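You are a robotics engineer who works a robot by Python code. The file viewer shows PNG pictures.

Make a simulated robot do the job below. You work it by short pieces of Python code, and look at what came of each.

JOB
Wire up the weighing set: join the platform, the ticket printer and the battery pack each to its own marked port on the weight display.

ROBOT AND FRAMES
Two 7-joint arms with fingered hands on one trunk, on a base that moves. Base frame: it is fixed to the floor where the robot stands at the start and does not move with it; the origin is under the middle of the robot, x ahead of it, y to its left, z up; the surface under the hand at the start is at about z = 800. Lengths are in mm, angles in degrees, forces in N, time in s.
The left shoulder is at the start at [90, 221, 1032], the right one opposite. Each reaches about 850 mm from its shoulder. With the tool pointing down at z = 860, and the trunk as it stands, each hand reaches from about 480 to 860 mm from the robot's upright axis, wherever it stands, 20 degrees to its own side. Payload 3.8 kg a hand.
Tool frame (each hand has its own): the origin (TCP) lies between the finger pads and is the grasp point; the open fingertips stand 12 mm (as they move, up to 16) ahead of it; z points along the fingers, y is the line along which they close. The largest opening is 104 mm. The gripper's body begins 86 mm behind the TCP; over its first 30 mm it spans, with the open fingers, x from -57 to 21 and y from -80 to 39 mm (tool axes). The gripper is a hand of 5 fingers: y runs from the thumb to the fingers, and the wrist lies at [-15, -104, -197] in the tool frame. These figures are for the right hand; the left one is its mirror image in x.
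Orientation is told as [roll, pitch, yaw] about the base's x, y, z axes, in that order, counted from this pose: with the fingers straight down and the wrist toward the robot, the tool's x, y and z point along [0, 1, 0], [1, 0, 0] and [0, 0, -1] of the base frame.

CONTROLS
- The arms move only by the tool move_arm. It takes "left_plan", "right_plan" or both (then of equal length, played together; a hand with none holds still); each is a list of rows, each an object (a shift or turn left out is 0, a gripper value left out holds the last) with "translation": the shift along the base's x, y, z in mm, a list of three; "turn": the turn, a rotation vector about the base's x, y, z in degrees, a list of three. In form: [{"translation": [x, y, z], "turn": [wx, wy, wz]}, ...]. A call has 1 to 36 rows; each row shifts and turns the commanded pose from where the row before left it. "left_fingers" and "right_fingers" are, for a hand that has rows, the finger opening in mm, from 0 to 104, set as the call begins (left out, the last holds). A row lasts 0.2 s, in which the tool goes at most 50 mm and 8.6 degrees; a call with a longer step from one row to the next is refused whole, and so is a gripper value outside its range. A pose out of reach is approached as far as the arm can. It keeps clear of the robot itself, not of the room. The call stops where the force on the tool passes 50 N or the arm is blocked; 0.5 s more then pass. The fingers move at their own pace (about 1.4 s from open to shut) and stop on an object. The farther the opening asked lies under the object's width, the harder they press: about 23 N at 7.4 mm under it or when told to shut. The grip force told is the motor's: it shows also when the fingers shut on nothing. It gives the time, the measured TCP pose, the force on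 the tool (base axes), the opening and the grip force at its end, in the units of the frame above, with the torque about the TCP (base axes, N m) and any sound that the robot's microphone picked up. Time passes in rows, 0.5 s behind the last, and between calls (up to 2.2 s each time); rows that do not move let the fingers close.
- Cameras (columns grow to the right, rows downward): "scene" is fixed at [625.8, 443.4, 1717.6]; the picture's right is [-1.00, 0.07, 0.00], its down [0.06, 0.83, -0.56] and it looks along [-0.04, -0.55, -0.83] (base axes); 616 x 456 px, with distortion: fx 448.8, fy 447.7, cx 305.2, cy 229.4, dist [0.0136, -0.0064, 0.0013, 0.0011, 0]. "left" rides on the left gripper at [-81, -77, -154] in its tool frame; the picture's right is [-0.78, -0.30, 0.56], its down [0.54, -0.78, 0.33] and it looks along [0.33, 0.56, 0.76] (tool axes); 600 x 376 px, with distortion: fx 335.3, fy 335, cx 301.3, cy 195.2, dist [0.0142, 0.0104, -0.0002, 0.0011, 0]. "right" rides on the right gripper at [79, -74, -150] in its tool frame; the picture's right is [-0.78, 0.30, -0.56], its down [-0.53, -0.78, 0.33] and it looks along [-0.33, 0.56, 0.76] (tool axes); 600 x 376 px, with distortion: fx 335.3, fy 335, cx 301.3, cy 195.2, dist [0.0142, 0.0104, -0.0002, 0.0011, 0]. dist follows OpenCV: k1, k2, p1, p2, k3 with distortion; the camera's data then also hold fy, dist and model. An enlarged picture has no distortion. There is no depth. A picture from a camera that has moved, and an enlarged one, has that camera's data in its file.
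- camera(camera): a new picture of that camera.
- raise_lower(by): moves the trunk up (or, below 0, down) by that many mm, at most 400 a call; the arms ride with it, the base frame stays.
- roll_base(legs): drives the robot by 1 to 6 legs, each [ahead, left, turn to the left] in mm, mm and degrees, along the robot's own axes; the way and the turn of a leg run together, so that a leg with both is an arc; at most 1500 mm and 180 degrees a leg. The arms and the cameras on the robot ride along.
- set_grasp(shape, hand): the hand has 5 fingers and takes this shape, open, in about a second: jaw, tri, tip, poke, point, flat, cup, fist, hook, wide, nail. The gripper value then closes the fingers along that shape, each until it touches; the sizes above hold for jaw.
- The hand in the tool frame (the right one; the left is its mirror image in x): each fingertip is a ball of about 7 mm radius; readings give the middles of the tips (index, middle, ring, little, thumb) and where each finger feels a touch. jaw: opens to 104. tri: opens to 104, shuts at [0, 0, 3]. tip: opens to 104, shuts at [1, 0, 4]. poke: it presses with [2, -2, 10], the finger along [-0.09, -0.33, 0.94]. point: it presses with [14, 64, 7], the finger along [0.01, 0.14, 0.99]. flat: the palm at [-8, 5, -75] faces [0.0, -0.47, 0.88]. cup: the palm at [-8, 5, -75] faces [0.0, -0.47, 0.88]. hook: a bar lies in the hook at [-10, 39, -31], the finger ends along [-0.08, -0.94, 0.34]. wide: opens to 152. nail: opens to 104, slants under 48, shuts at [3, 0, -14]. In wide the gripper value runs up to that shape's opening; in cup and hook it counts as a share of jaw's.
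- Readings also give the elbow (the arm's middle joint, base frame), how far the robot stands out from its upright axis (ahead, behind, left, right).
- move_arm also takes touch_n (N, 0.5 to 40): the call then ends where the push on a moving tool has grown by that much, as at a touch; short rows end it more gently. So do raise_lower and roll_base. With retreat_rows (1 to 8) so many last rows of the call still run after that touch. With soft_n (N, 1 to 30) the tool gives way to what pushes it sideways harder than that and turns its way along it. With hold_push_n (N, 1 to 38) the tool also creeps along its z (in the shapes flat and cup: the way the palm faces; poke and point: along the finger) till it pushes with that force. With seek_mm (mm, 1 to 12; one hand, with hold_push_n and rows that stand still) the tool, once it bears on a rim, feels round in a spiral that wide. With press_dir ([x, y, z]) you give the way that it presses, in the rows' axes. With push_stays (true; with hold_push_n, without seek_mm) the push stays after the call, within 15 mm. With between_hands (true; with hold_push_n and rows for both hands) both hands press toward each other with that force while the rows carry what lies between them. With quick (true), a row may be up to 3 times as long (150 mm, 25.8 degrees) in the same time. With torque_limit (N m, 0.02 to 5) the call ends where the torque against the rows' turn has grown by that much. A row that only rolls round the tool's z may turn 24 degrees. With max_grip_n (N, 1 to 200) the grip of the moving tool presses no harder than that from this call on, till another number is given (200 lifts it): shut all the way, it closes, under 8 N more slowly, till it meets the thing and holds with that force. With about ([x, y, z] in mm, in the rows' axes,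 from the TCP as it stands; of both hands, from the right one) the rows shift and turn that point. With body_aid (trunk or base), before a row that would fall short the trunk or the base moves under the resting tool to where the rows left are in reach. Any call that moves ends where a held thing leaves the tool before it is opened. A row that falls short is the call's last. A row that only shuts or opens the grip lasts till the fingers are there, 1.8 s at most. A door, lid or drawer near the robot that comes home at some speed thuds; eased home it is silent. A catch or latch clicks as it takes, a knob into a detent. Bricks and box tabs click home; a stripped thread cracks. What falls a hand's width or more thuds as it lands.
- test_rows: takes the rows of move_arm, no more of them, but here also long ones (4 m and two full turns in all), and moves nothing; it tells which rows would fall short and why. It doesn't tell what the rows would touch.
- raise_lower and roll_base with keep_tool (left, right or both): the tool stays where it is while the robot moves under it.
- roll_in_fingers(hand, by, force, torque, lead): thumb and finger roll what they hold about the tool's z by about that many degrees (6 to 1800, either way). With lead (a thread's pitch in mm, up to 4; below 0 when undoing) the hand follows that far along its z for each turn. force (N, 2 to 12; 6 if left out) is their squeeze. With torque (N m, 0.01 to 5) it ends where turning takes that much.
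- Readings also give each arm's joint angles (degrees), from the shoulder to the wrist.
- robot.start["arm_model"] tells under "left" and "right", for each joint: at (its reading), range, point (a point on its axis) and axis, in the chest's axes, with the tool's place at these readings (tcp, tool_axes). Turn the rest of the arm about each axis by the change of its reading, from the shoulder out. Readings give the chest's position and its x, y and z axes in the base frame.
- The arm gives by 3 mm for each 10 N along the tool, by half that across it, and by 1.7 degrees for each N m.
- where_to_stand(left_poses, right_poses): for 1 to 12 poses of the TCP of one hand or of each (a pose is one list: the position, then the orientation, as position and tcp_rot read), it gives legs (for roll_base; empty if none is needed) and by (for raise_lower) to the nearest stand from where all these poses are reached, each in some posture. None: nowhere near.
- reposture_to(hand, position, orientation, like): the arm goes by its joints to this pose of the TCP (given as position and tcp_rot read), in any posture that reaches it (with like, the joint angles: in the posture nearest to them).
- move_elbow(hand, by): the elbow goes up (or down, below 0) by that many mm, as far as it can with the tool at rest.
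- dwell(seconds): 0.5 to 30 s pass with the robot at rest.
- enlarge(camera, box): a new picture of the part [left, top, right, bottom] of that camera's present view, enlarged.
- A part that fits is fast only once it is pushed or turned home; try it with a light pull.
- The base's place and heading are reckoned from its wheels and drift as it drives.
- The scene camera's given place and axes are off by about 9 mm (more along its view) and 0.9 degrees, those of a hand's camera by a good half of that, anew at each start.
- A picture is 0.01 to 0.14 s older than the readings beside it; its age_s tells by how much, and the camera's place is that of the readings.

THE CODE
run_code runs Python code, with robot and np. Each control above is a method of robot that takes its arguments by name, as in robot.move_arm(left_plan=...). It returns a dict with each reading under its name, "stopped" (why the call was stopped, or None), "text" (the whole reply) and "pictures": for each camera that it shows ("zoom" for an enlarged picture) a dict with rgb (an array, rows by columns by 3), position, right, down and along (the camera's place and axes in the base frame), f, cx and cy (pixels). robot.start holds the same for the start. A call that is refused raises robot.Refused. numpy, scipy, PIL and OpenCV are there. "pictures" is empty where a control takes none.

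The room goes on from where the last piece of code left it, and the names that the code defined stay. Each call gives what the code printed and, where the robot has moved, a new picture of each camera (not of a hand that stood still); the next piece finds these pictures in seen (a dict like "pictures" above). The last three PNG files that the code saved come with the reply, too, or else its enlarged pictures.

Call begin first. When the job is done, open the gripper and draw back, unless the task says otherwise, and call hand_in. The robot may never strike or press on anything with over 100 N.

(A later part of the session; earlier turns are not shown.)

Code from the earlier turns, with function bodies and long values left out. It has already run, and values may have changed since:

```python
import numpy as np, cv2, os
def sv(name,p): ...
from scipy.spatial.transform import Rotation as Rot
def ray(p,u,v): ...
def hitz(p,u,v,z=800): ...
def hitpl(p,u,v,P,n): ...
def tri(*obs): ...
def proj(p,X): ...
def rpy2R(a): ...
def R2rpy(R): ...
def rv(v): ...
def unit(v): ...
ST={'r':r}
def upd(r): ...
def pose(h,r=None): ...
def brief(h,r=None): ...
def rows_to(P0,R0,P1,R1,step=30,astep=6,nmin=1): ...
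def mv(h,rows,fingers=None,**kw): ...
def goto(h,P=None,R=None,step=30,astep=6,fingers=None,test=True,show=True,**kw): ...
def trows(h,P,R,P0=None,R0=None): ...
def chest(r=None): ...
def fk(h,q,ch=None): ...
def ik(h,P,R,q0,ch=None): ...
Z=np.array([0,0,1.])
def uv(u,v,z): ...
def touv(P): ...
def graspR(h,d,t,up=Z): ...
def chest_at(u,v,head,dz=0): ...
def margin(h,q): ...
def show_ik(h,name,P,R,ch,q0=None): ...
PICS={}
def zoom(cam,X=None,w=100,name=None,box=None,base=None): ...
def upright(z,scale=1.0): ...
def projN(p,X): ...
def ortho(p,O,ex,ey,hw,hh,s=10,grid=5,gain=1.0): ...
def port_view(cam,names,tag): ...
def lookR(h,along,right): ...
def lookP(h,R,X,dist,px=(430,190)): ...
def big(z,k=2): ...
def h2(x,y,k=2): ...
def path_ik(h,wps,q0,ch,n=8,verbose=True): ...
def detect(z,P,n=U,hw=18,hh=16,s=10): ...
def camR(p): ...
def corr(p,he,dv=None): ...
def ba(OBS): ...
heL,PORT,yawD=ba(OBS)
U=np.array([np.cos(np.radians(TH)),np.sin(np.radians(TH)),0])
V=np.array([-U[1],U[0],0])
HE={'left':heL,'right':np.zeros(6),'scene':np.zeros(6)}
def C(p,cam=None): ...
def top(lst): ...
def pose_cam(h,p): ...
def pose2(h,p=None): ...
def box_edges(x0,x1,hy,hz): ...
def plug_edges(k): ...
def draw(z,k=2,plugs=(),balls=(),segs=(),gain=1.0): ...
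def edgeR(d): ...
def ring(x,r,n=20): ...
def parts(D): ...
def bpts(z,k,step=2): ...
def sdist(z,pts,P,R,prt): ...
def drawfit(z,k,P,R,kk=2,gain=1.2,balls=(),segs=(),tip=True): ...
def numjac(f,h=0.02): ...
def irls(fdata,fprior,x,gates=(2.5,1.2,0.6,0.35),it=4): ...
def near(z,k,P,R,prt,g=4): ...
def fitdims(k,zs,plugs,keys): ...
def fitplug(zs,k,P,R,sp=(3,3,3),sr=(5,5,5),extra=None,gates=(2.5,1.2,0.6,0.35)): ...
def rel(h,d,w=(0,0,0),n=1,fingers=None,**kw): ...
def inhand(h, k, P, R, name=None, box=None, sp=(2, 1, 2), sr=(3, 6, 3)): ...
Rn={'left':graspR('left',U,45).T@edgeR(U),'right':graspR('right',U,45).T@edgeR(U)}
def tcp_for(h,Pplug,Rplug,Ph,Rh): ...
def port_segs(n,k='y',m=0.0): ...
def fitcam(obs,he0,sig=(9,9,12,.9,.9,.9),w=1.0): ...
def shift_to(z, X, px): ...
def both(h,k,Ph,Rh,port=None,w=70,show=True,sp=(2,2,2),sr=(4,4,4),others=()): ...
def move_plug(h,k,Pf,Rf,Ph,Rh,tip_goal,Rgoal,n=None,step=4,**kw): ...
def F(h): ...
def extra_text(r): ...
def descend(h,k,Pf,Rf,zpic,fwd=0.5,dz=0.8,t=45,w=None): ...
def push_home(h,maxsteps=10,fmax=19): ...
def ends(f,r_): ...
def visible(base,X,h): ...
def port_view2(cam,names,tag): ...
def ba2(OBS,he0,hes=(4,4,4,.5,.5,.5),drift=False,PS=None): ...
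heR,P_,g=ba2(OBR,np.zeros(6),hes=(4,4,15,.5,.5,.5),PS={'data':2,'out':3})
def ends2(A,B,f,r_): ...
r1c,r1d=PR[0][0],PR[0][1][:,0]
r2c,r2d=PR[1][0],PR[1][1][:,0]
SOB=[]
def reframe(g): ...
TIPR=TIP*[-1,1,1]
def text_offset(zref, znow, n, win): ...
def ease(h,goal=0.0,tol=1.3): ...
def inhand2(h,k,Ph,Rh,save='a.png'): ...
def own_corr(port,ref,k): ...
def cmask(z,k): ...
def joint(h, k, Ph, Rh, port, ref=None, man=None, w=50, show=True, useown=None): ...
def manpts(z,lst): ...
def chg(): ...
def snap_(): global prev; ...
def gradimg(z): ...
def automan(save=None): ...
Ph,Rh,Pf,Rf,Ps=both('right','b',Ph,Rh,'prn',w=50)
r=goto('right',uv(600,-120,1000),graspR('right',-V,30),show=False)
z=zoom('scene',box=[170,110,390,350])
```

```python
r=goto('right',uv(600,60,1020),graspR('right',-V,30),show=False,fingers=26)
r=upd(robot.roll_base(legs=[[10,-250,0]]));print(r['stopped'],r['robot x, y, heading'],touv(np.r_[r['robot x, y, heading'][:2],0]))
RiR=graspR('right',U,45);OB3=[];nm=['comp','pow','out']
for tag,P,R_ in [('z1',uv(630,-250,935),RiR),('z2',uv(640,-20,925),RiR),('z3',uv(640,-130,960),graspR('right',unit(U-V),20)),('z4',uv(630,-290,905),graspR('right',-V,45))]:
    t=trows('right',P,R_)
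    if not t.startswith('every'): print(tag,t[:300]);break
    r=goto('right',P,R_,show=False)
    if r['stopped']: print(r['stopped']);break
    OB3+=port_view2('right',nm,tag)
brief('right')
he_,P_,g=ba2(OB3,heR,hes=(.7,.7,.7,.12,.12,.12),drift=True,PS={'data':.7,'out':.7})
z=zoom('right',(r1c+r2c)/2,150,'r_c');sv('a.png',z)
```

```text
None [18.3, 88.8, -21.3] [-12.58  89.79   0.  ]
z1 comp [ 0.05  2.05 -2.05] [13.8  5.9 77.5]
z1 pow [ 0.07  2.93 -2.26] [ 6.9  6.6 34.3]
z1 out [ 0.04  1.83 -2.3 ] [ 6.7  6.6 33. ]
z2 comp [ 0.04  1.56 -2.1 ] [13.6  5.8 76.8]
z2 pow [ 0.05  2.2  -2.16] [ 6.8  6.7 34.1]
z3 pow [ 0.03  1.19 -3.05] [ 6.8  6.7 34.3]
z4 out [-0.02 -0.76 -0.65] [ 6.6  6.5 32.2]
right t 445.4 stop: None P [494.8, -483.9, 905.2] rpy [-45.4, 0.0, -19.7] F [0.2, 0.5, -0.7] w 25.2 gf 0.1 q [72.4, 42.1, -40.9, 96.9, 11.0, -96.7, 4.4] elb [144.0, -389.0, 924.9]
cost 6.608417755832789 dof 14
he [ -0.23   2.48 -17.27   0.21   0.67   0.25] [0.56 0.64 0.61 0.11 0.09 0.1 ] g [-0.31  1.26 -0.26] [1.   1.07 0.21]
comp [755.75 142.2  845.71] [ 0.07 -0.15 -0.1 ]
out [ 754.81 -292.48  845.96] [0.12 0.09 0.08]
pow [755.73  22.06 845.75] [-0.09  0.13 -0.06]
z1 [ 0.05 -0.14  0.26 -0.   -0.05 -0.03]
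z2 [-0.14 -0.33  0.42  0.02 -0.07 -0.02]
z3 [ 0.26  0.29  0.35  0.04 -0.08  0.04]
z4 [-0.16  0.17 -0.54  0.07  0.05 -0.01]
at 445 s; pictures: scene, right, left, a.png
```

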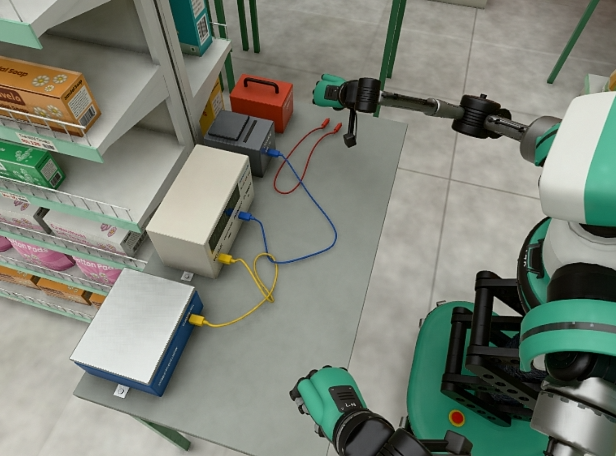

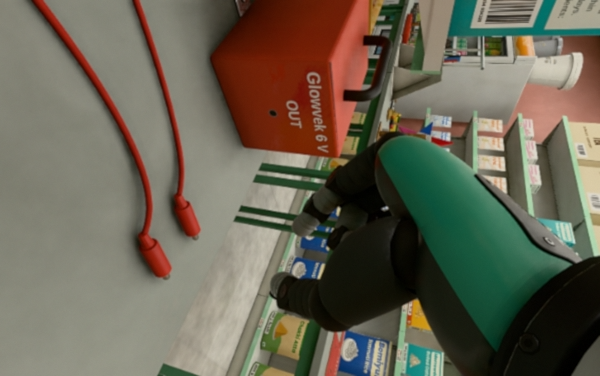

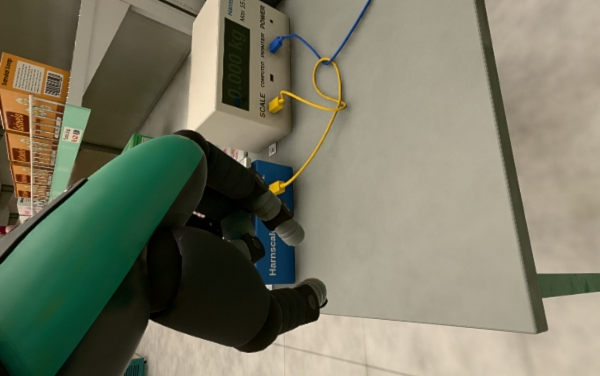

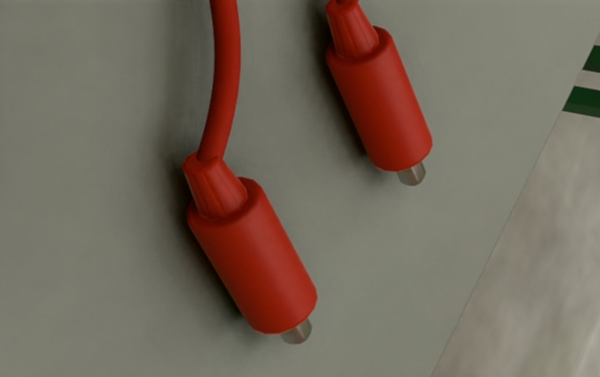

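```python
heR=he_;HE['right']=heR;reframe(g)
SOFF={}
for n,z_,px in SOB:
    q=C(z_);SOFF[n]=shift_to(q,PORT[n],px)['position']-q['position']
r1d=rv([0,0,-.08])@r1d;r2d=rv([0,0,-.08])@r2d
Rg=graspR('right',r2d,48);Pg=r2c-Rg@TIPR
r=goto('right',Pg+Z*35,Rg,fingers=21)
z=zoom('right',box=[180,180,340,320],name='g7');G=C(z)
Pf,Rf=fitplug([G],'r',r2c,edgeR(r2d),sp=(1.5,2,1),sr=(.05,.3,3));print(touv(Pf),touv(Rf[:,0]))
Pt,Rt=pose_cam('right',z);ft=np.array(ST['r']['right_fingertips'])
sv('a.png',drawfit(G,'r',Pf,Rf,balls=[(Pt+Rt@ft[0],7),(Pt+Rt@ft[4],7)]))
```

```text
cam [-0.08  8.36  8.63 -0.08 -0.08 -0.89] res mm [ 0.2  -0.05  0.05  0.17 -0.09  0.11 -0.1   0.02 -0.33 -0.24  0.16 -0.15  0.1   0.15]
right t 446.4 stop: None P [476.0, -488.5, 846.2] rpy [-48.2, 0.1, -31.5] F [1.0, -0.7, -0.4] w 21.6 gf 0.1 q [68.8, 40.2, -46.0, 93.2, 2.6, -101.1, 15.0] elb [148.0, -380.5, 904.3]
   err [2.14 1.13 1.08] rot 0.28
fit dx [ 1.81  1.83 -0.79  0.   -0.06  0.17] sd [0.64 0.3  0.3  0.05 0.21 0.27] [(108, 0.11)]
[ 613.09 -303.59  806.75] [-0.2  -0.98  0.  ]
at 446 s; pictures: scene, right, a.png
```

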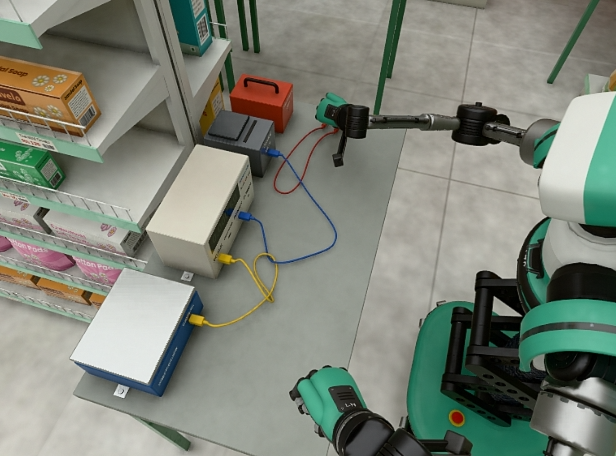

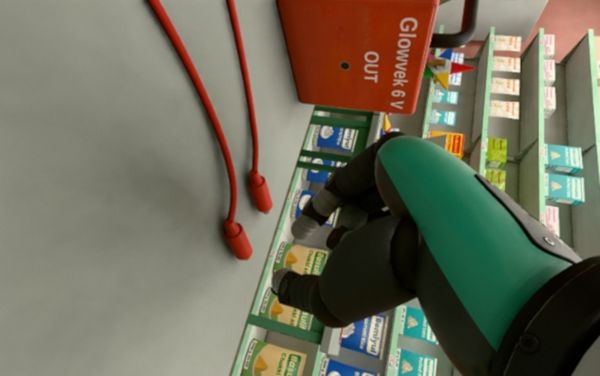

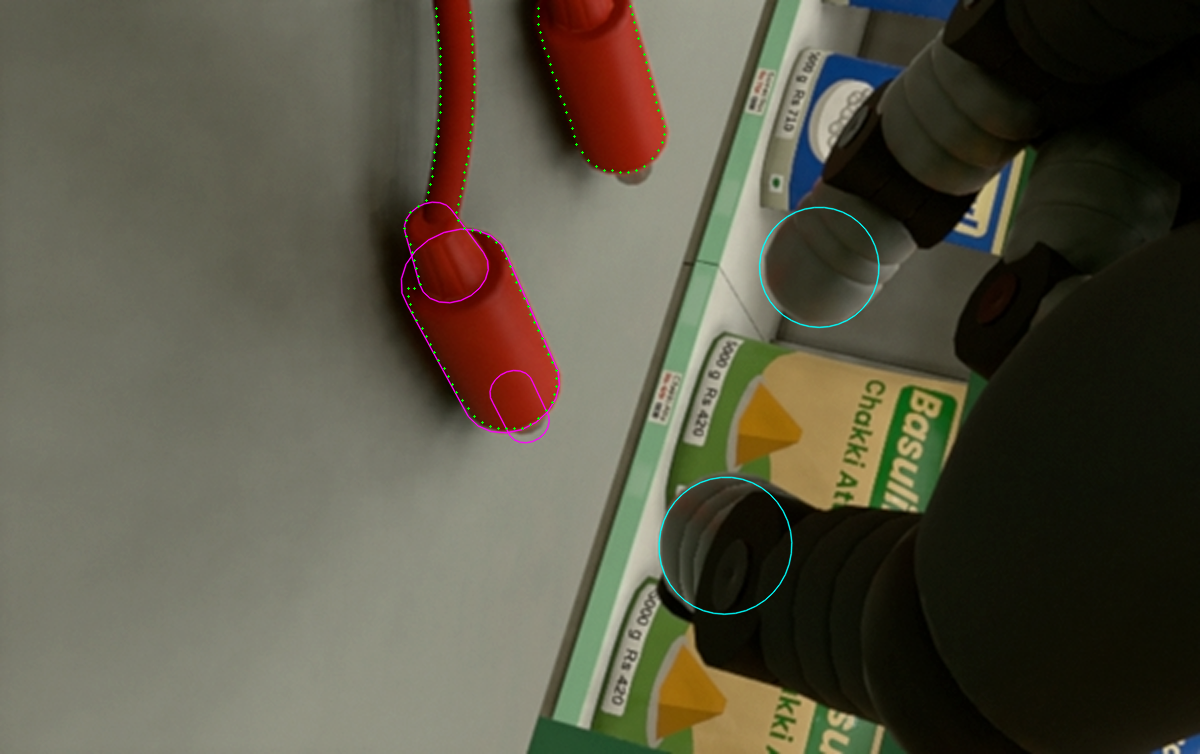

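```python
Pf,Rf=descend('right','r',Pf,Rf,PICS['g7'],fwd=-0.5,dz=1.2,t=48)
```

```text
descend [ -0.46  -3.49 -36.02] [ 0.02 -0.2   0.  ]
right t 450.0 stop: stopped in row 10 (right hand): the force on the tool changed by as much as was asked; the commanded pose now lies on the row's line, as far along as the tool got P [474.9, -490.6, 810.8] rpy [-48.2, 0.1, -31.7] F [0.2, -0.3, 1.8] w 20.9 gf 0.0 q [65.3, 40.3, -46.7, 91.9, 1.0, -97.9, 17.7] elb [136.9, -377.8, 892.6]
    {'right_touch': [[3.1, 19.5, 12.3], None, None, None, [3.3, -21.4, 12.7]]}
fit dx [-1.38  0.1  -0.73  0.01  0.14 -0.02] sd [0.69 0.33 0.2  0.3  0.18 0.32] [(111, 0.12)]
tips rel. plug [-0.34 -0.07  1.44]
at 450 s; pictures: scene, right, a.png
```

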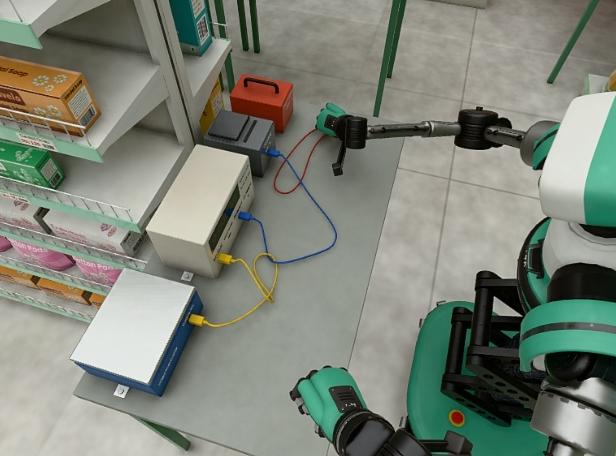

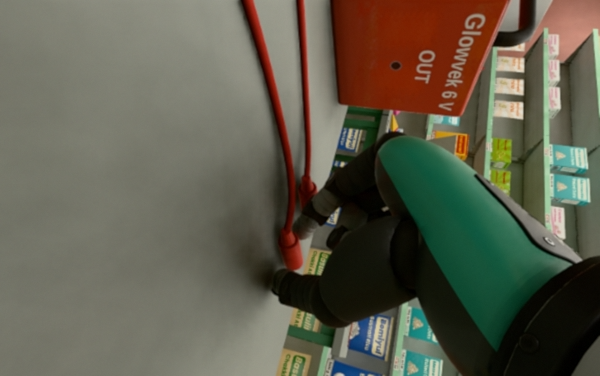

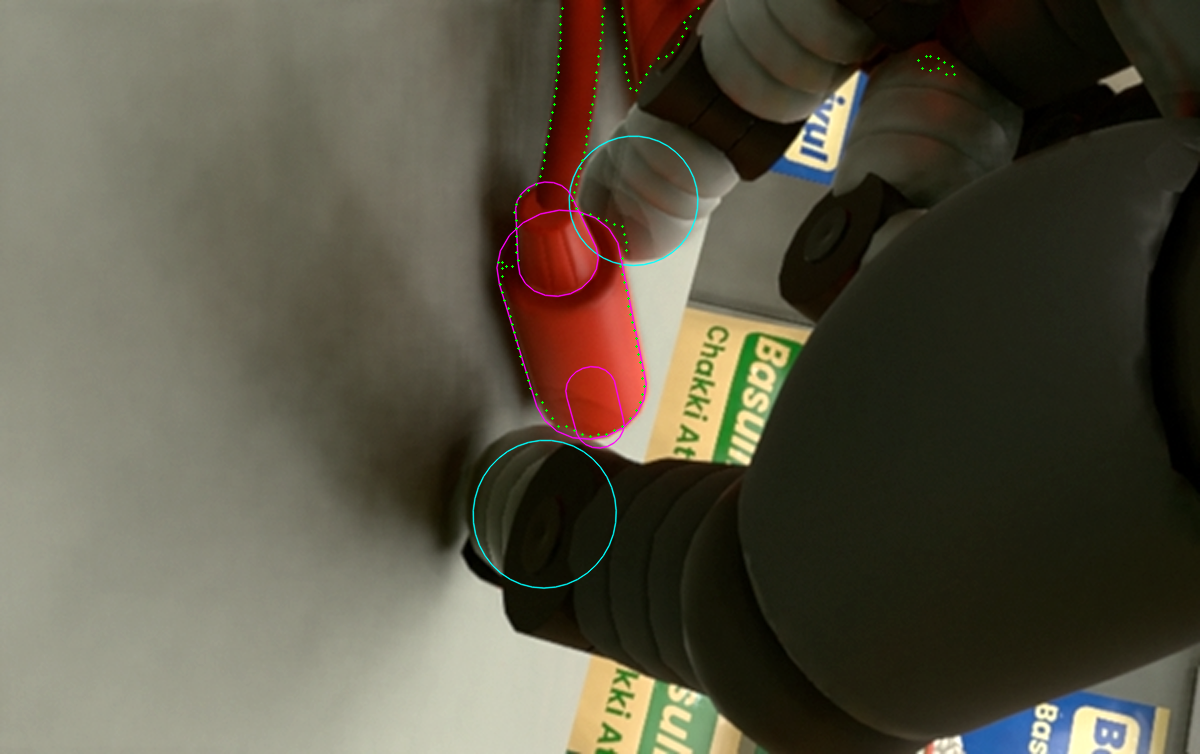

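```python
r=mv('right',[{}]*8,fingers=0,max_grip_n=9);brief('right')
r=rel('right',[0,0,24],n=6);brief('right')
Ph,Rh=inhand2('right','r',TIPR,Rn['right'])
```

```text
right t 451.7 stop: None P [472.8, -492.0, 811.6] rpy [-48.2, 0.1, -31.7] F [-0.15, -0.02, 0.89] w 4.3 gf 4.1 q [65.2, 40.5, -46.6, 92.2, 1.1, -98.0, 17.7] elb [135.5, -376.0, 893.9]
    {'right_touch': [[1.2, 6.6, 5.9], None, None, None, [0.8, -6.1, 4.2]]}
right t 453.4 stop: None P [473.6, -492.9, 834.9] rpy [-48.1, 0.2, -31.5] F [0.8, -0.7, 0.1] w 4.3 gf 4.1 q [67.2, 40.6, -45.5, 93.1, 2.0, -99.9, 15.4] elb [142.2, -382.7, 900.7]
    {'right_touch': [[1.2, 4.5, 4.6], None, None, None, [0.5, -6.3, 4.1]]}
fit dx [ 3.54  0.73 -3.14 -0.   -0.3  -0.22] sd [0.89 0.51 0.3  0.1  0.41 0.76] [(105, 0.13)]
fit dx [ 3.54  0.73 -3.14 -0.   -0.3  -0.22] sd [0.89 0.51 0.3  0.1  0.41 0.76] [(105, 0.13)]
in hand [0.46 0.73 8.04] [-0.   -0.3  -0.22] tips [1.2, 10.0, 4.8] [-0.5, -12.4, 2.7]
at 454 s; pictures: scene, right, a.png
```

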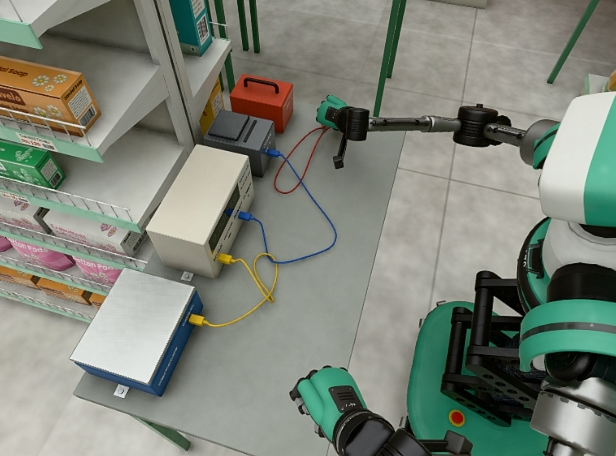

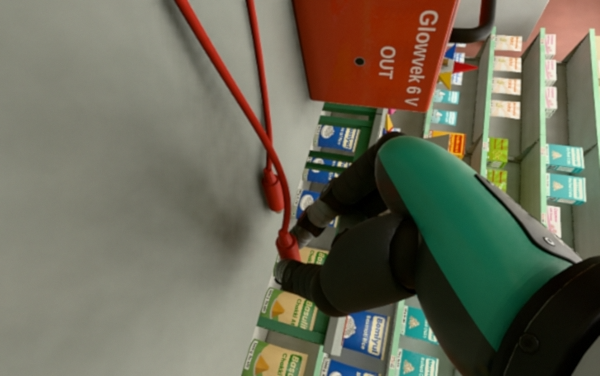

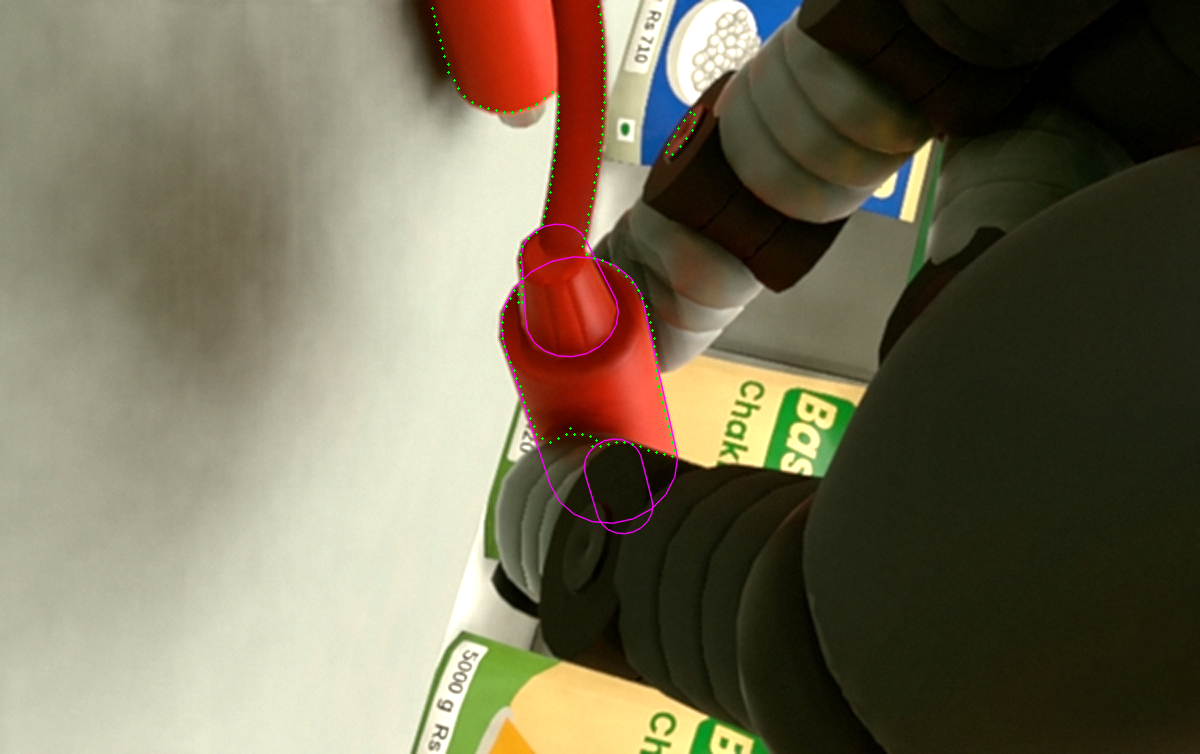

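```python
r=rel('right',[0,0,-12],n=3)
r=mv('right',[{}]*8,fingers=0,max_grip_n=12);brief('right')
Ph,Rh=inhand2('right','r',Ph,Rh)
```

```text
right t 456.4 stop: None P [474.6, -493.1, 822.3] rpy [-47.9, -0.1, -31.5] F [0.12, 0.05, -0.23] w 6.1 gf 5.5 q [65.9, 40.4, -45.6, 92.7, 1.5, -98.8, 16.6] elb [142.8, -379.3, 896.5]
    {'right_touch': [[1.8, 5.6, 5.4], None, None, None, [1.2, -5.5, 4.3]]}
fit dx [ 1.48  1.45 -0.49 -0.    0.27  0.04] sd [0.93 0.5  0.3  0.1  0.34 0.63] [(102, 0.12)]
fit dx [ 3.8   1.45 -3.21 -0.    0.04 -0.48] sd [0.97 0.54 0.31 0.1  0.36 0.68] [(104, 0.14)]
in hand [-0.17  2.18  9.47] [-0.   -0.04 -0.18] tips [1.5, 9.8, 4.8] [-0.5, -12.4, 2.7]
at 456 s; pictures: scene, right, a.png
```

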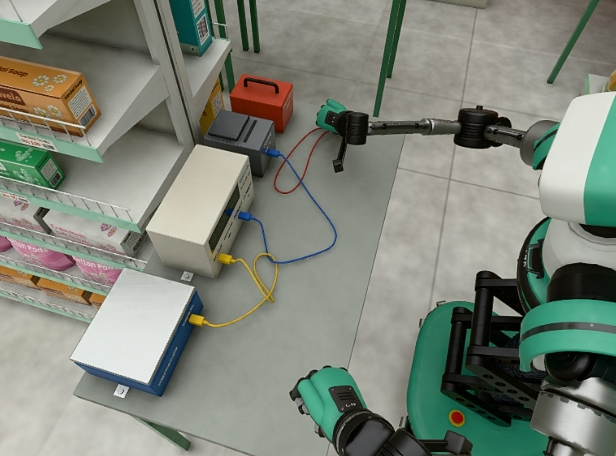

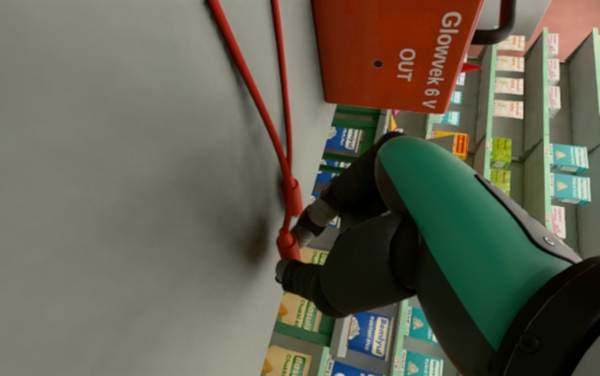

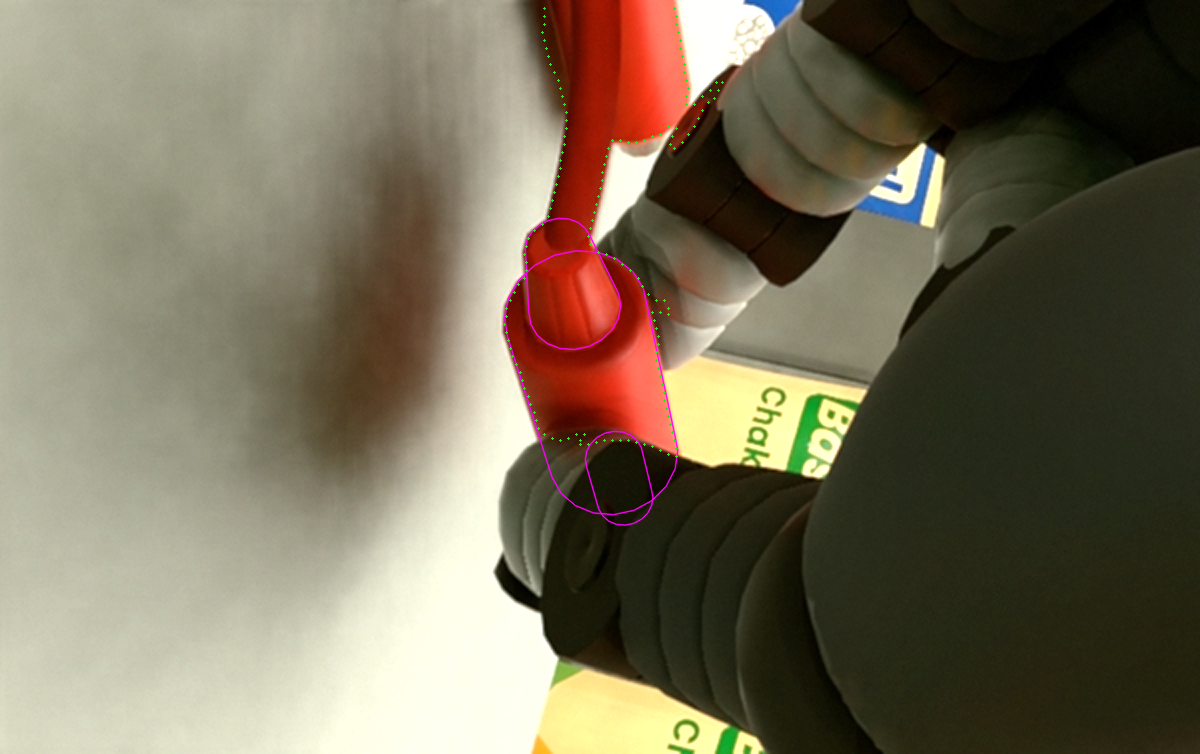

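```python
Rup=edgeR(U)
Ph=np.array([2.0,-0.4,4.2])
r=rel('right',[0,0,60],n=8)
Pw,Rw=tcp_for('right',uv(590,-270,885),Rup,Ph,Rh);print(trows('right',Pw,Rw)[:30])
r=goto('right',Pw,Rw,step=10,astep=4)
Pw,Rw=tcp_for('right',uv(600,-100,900),Rup,Ph,Rh);print(trows('right',Pw,Rw)[:30])
r=goto('right',Pw,Rw,step=10,astep=4)
_=inhand2('right','r',Ph,Rh)
```

```text
every row is in reach
right fi
right t 464.5 stop: None P [464.5, -453.7, 888.9] rpy [-47.9, -0.1, 70.5] F [-0.5, 0.9, -0.3] w 6.2 gf 5.4 q [49.8, 76.5, -25.9, 97.9, 115.8, -52.8, -104.5] elb [-17.9, -435.2, 985.3]
    {'right_touch': [[1.8, 6.1, 5.3], None, None, None, [1.3, -6.4, 4.2]]}
   err [ 2.98 -0.17 -0.4 ] rot 0.23
every row is in reach
right fi
right t 468.6 stop: None P [529.4, -294.5, 904.8] rpy [-47.8, -0.1, 70.4] F [-0.3, -0.2, -1.0] w 6.3 gf 5.3 q [65.0, 59.7, -38.7, 112.0, 83.1, -52.5, -68.9] elb [63.5, -425.8, 944.9]
    {'right_touch': [[2.0, 5.5, 4.2], None, None, None, [1.0, -6.1, 4.3]]}
   err [0.68 2.55 0.5 ] rot 0.21
fit dx [ 3.87  0.82 -2.21  0.   -1.76 -5.15] sd [1.03 0.57 0.35 0.1  0.6  1.08] [(87, 0.17)]
fit dx [ 5.2   1.97 -4.81 -0.   -0.29 -1.35] sd [1.03 0.56 0.36 0.1  0.39 0.69] [(90, 0.14)]
in hand [ 0.6   1.97 10.38] [-0.   -0.29 -1.35] tips [1.5, 9.8, 4.8] [-0.5, -12.4, 2.7]
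at 469 s; pictures: scene, right, a.png
```

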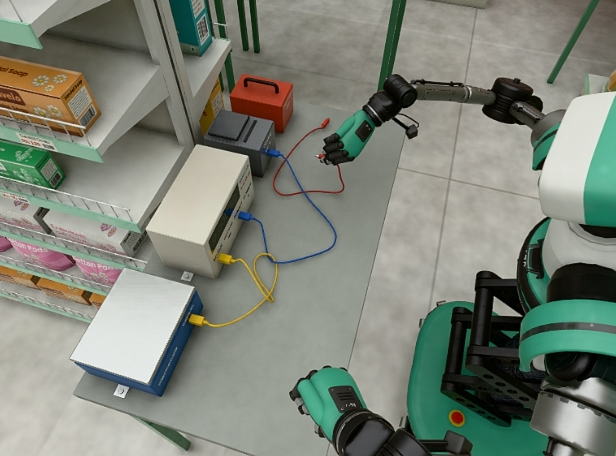

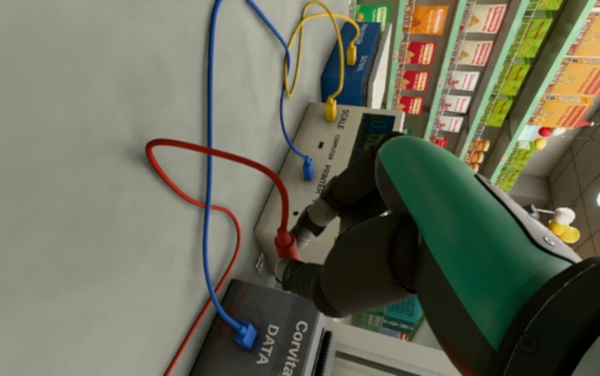

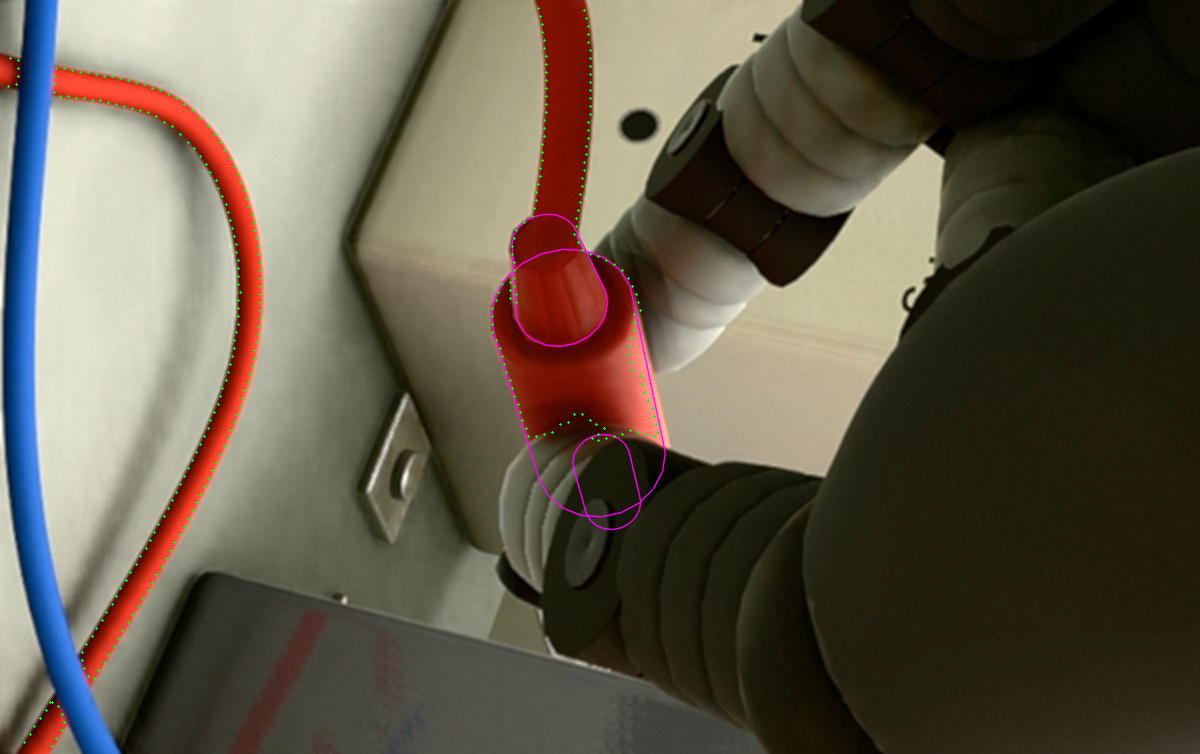

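```python
_cm=cmask
def cmask(z,k):
    if k!='r': return _cm(z,k)
    a=cv2.GaussianBlur(z['rgb'].astype(float),(0,0),0.8);R_,G_,B_=a[...,0],a[...,1],a[...,2]
    m=(R_>1.55*G_)&(R_>1.55*B_)&(R_>30)
    return cv2.morphologyEx(m.astype(np.uint8),cv2.MORPH_OPEN,np.ones((3,3)))
Pw,Rw=tcp_for('right',uv(630,10,885),Rup,Ph,Rh);r=goto('right',Pw,Rw,step=10,show=False)
Pw,Rw=tcp_for('right',PORT['pow']-U*(23+35)+Z*8,Rup,Ph,Rh);r=goto('right',Pw,Rw,step=6,touch_n=3)
Ph,Rh,Pf,Rf=joint('right','r',Ph,Rh,'pow','pow',None)
```

```text
right t 474.8 stop: None P [663.8, -209.7, 857.1] rpy [-47.9, 0.2, 70.1] F [-0.2, -0.8, 0.6] w 7.0 gf 5.0 q [75.0, 30.1, -50.8, 86.8, 65.3, -50.9, -66.9] elb [194.3, -352.8, 913.7]
    {'right_touch': [[2.6, 6.9, 5.3], None, None, None, [1.7, -5.9, 3.5]]}
   err [ 1.15  1.38 -1.01] rot 0.3
no own ref
dx [ 0.29 -0.49 -0.9   0.    0.59 -2.73] own shift [ 0.12 -0.32  0.5 ] sd [0.32 0.63 0.88 0.05 0.28 0.48] [(98, 0.14), (65, 0.11)]
TIP-PORT [-33.55   0.23   6.12] dir [ 1.   -0.05 -0.01] y axis [ 0.05  1.   -0.  ]
in hand [ 2.93 -0.57  5.27] [-0.    0.56 -2.92]
at 475 s; pictures: scene, right, a.png, b.png
```

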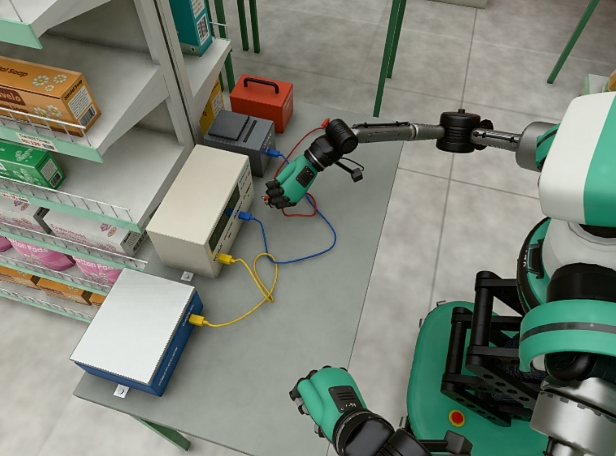

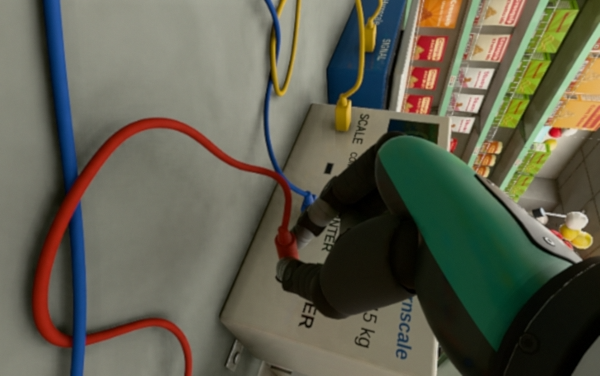

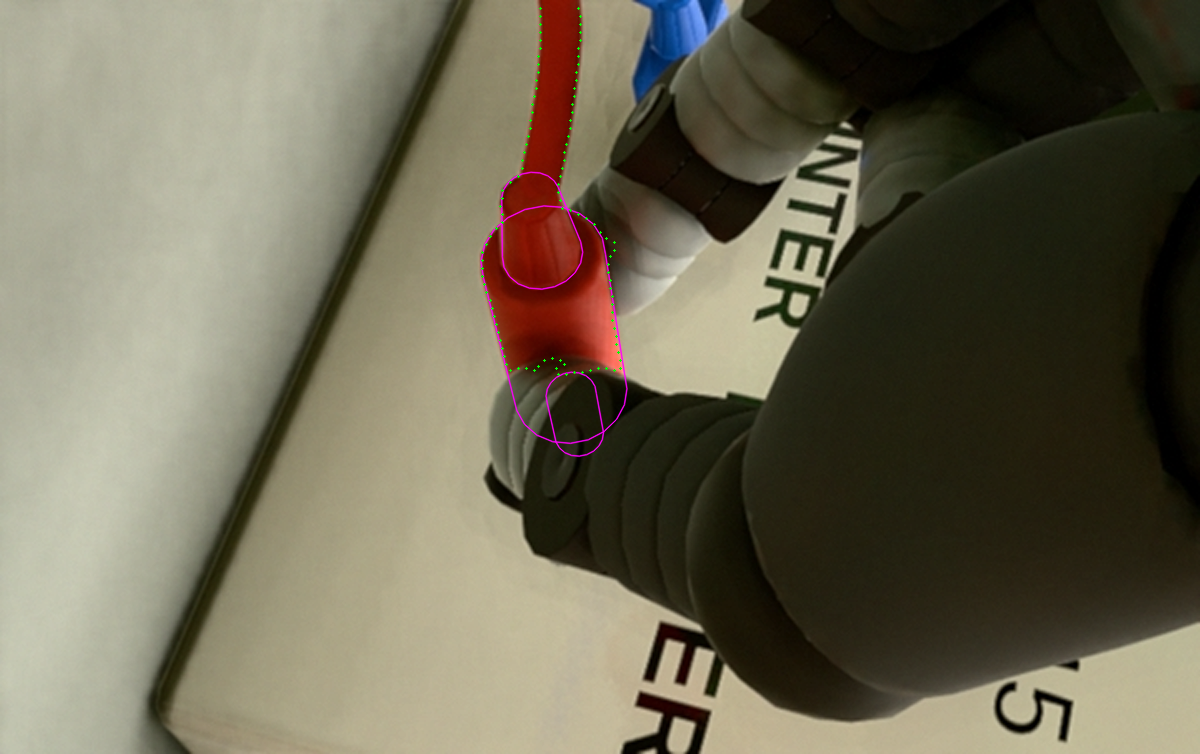

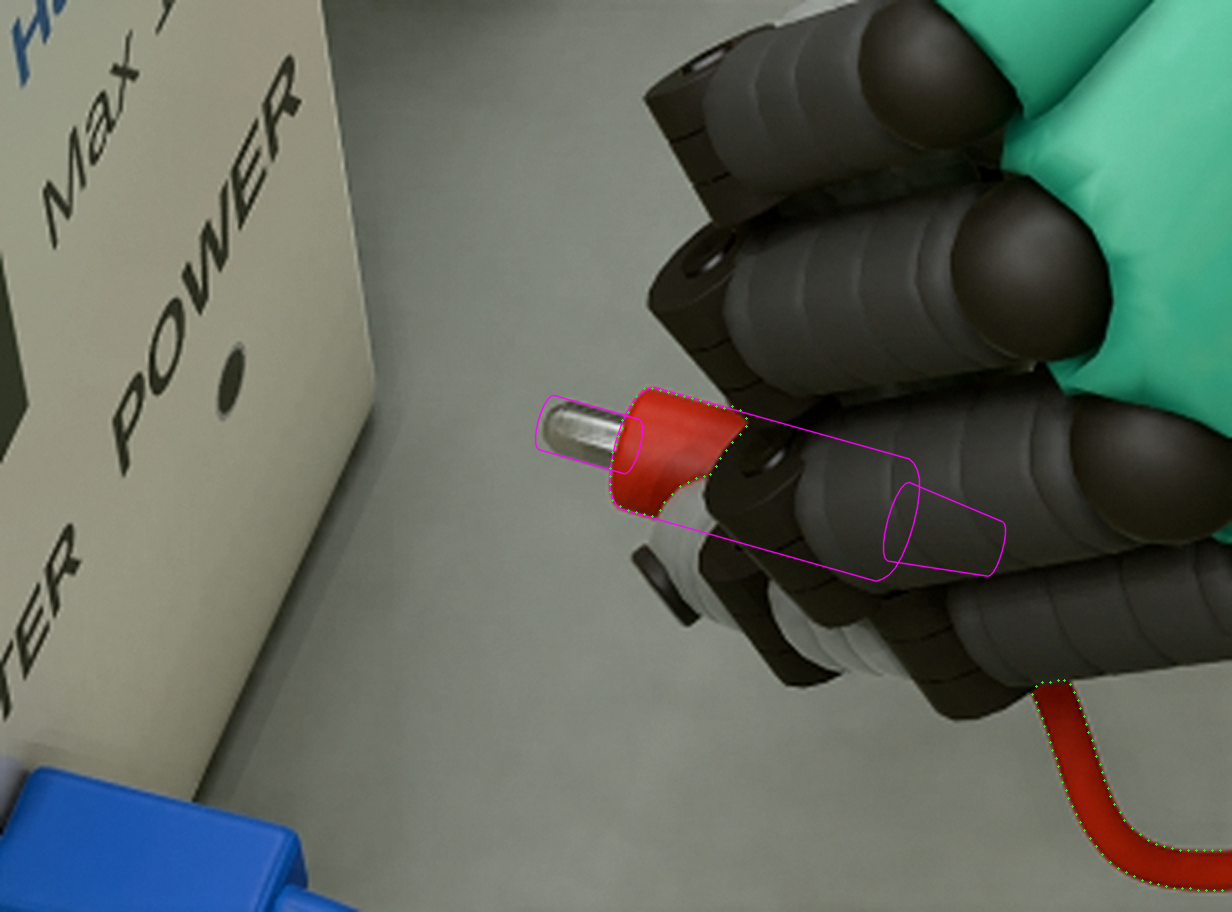

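```python
def round_goal(Rf): 
    a=np.cross(Rf[:,0],U);return rv(np.degrees(a))@Rf
Ph,Rh,Pf,Rf=joint('right','r',Ph,Rh,'pow','comp',None,show=False)
r=move_plug('right','r',Pf,Rf,Ph,Rh,PORT['pow']-U*7,round_goal(Rf),touch_n=3)
Ph,Rh,Pf,Rf=joint('right','r',Ph,Rh,'pow','comp',None)
```

```text
dx [ 0.12 -0.32  0.44  0.    0.02 -0.14] own shift [ 0.37 -0.15  0.34] sd [0.17 0.19 0.21 0.05 0.25 0.43] [(102, 0.15), (65, 0.11)]
TIP-PORT [-33.57   0.17   6.05] dir [ 1.   -0.05 -0.01] y axis [ 0.05  1.   -0.  ]
in hand [ 3.03 -0.73  5.  ] [-0.    0.58 -3.06]
move [26.43 -1.45 -6.35] turn [ 0.   -0.68  2.97]
right t 476.7 stop: None P [687.3, -219.8, 851.6] rpy [-48.6, -0.1, 72.8] F [0.0, 0.1, 0.1] w 7.0 gf 5.9 q [76.5, 26.8, -50.1, 77.9, 71.5, -49.7, -77.7] elb [208.7, -343.1, 915.3]
    {'right_touch': [[2.2, 6.0, 5.5], None, None, None, [2.2, -5.7, 4.5]]}
dx [ 0.35 -0.03 -0.77  0.    0.08  0.1 ] own shift [-0.67 -0.67 -0.37] sd [0.17 0.2  0.21 0.05 0.24 0.41] [(94, 0.13), (68, 0.13)]
TIP-PORT [-7.82 -0.72  0.47] dir [ 1. -0. -0.] y axis [0. 1. 0.]
in hand [ 2.64 -0.15  6.05] [ 0.    0.66 -2.96]
at 477 s; pictures: scene, right, a.png, b.png
```

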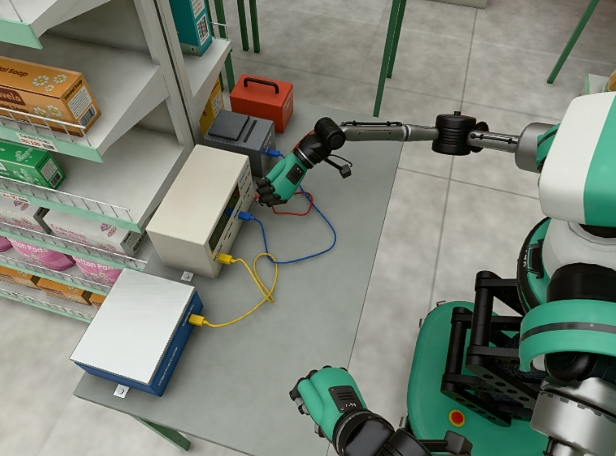

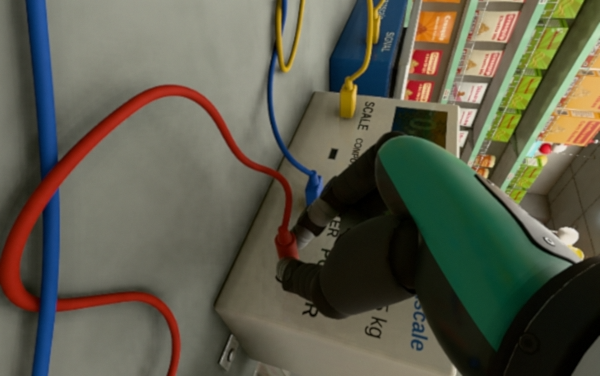

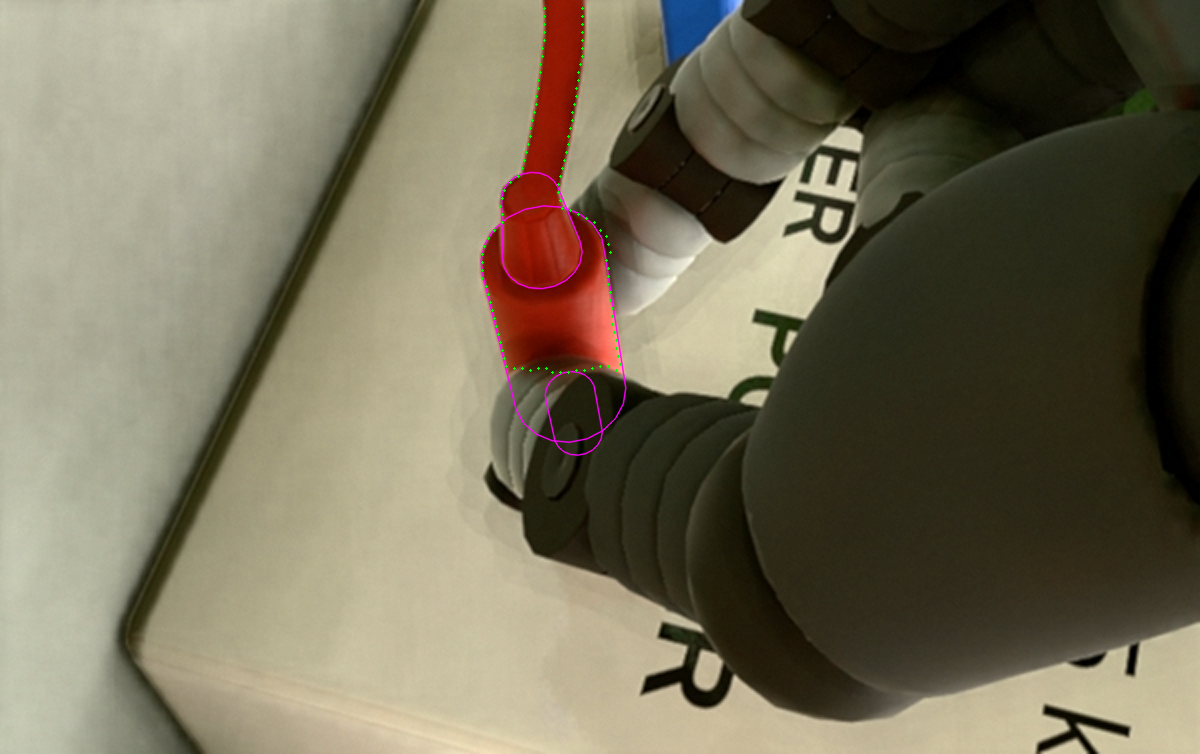

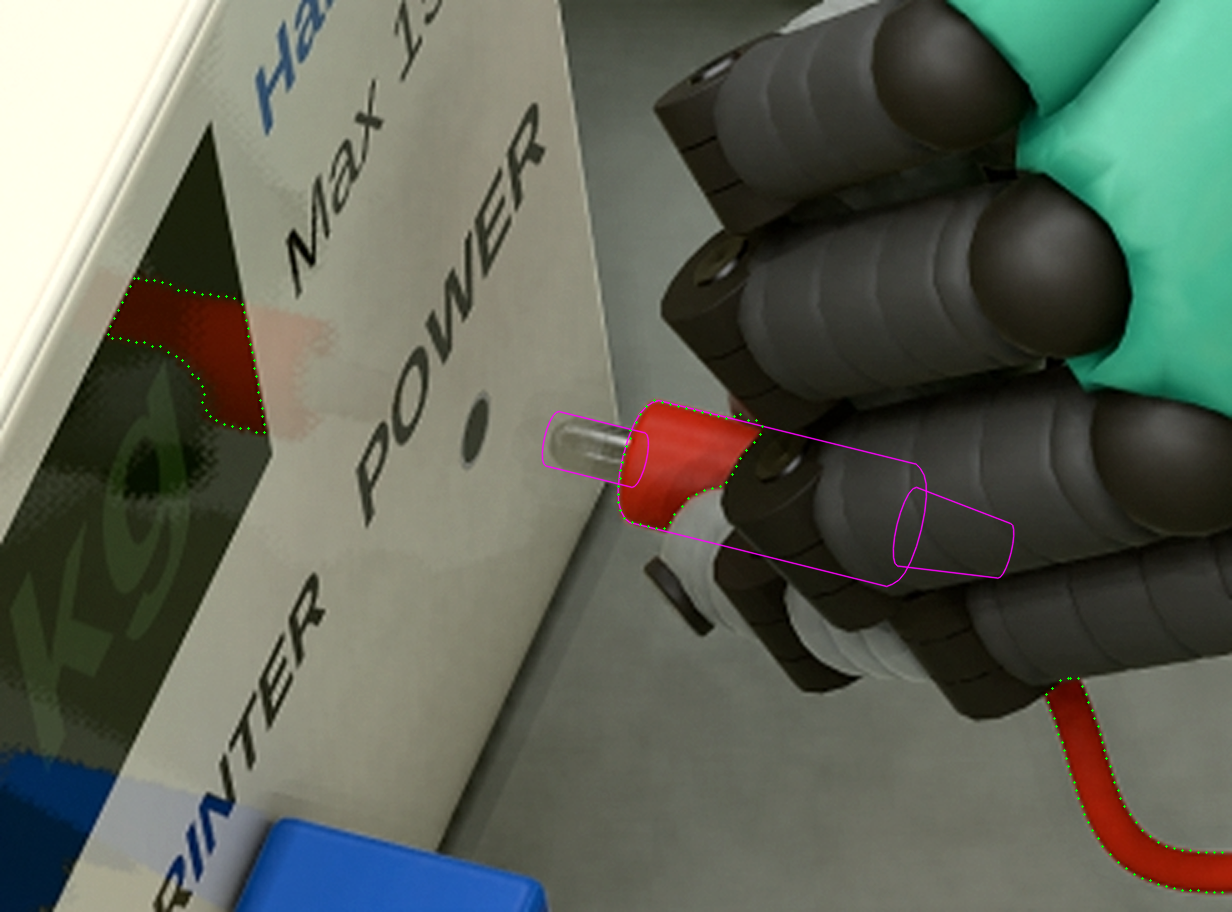

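```python
import inspect
brief('right')
print(Ph, Rh, touv(Pf), Rf)
```

```text
right t 476.7 stop: None P [687.3, -219.8, 851.6] rpy [-48.6, -0.1, 72.8] F [0.0, 0.1, 0.1] w 7.0 gf 5.9 q [76.5, 26.8, -50.1, 77.9, 71.5, -49.7, -77.7] elb [208.7, -343.1, 915.3]
    {'right_touch': [[2.2, 6.0, 5.5], None, None, None, [2.2, -5.7, 4.5]]}
[ 2.64 -0.15  6.05] [[-0.66 -0.03 -0.75]
 [-0.05  1.   -0.  ]
 [ 0.75  0.04 -0.66]] [723.91  25.77 846.3 ] [[ 0.94  0.34 -0.  ]
 [-0.34  0.94 -0.  ]
 [-0.    0.    1.  ]]
at 477 s; pictures: none, as the robot has not moved
```

```python
move_plug('right','r',Pf,Rf,Ph,Rh,PORT['pow']-U*2.5,round_goal(Rf),n=3,touch_n=3)
Ph,Rh,Pf,Rf=joint('right','r',Ph,Rh,'pow','comp',None)
```

```text
move [ 5.31  0.61 -0.49] turn [-0.   -0.04  0.25]
right t 477.8 stop: None P [691.7, -220.7, 851.2] rpy [-48.6, -0.1, 73.3] F [-0.1, 0.1, -0.3] w 7.0 gf 4.9 q [77.0, 25.7, -50.0, 75.8, 72.4, -49.7, -79.6] elb [214.8, -336.4, 916.3]
    {'right_touch': [[1.8, 5.9, 5.1], None, None, None, [2.4, -5.9, 3.9]]}
dx [-1.85  0.27  0.5   0.   -0.06  0.15] own shift [-1.81  0.26  0.5 ] sd [0.17 0.2  0.21 0.05 0.23 0.4 ] [(97, 0.13), (68, 0.11)]
TIP-PORT [-2.76  1.34 -1.01] dir [ 1.  0. -0.] y axis [-0.  1.  0.]
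in hand [ 2.66 -0.14  6.02] [ 0.   0.6 -2.8]
at 478 s; pictures: scene, right, a.png, b.png
```

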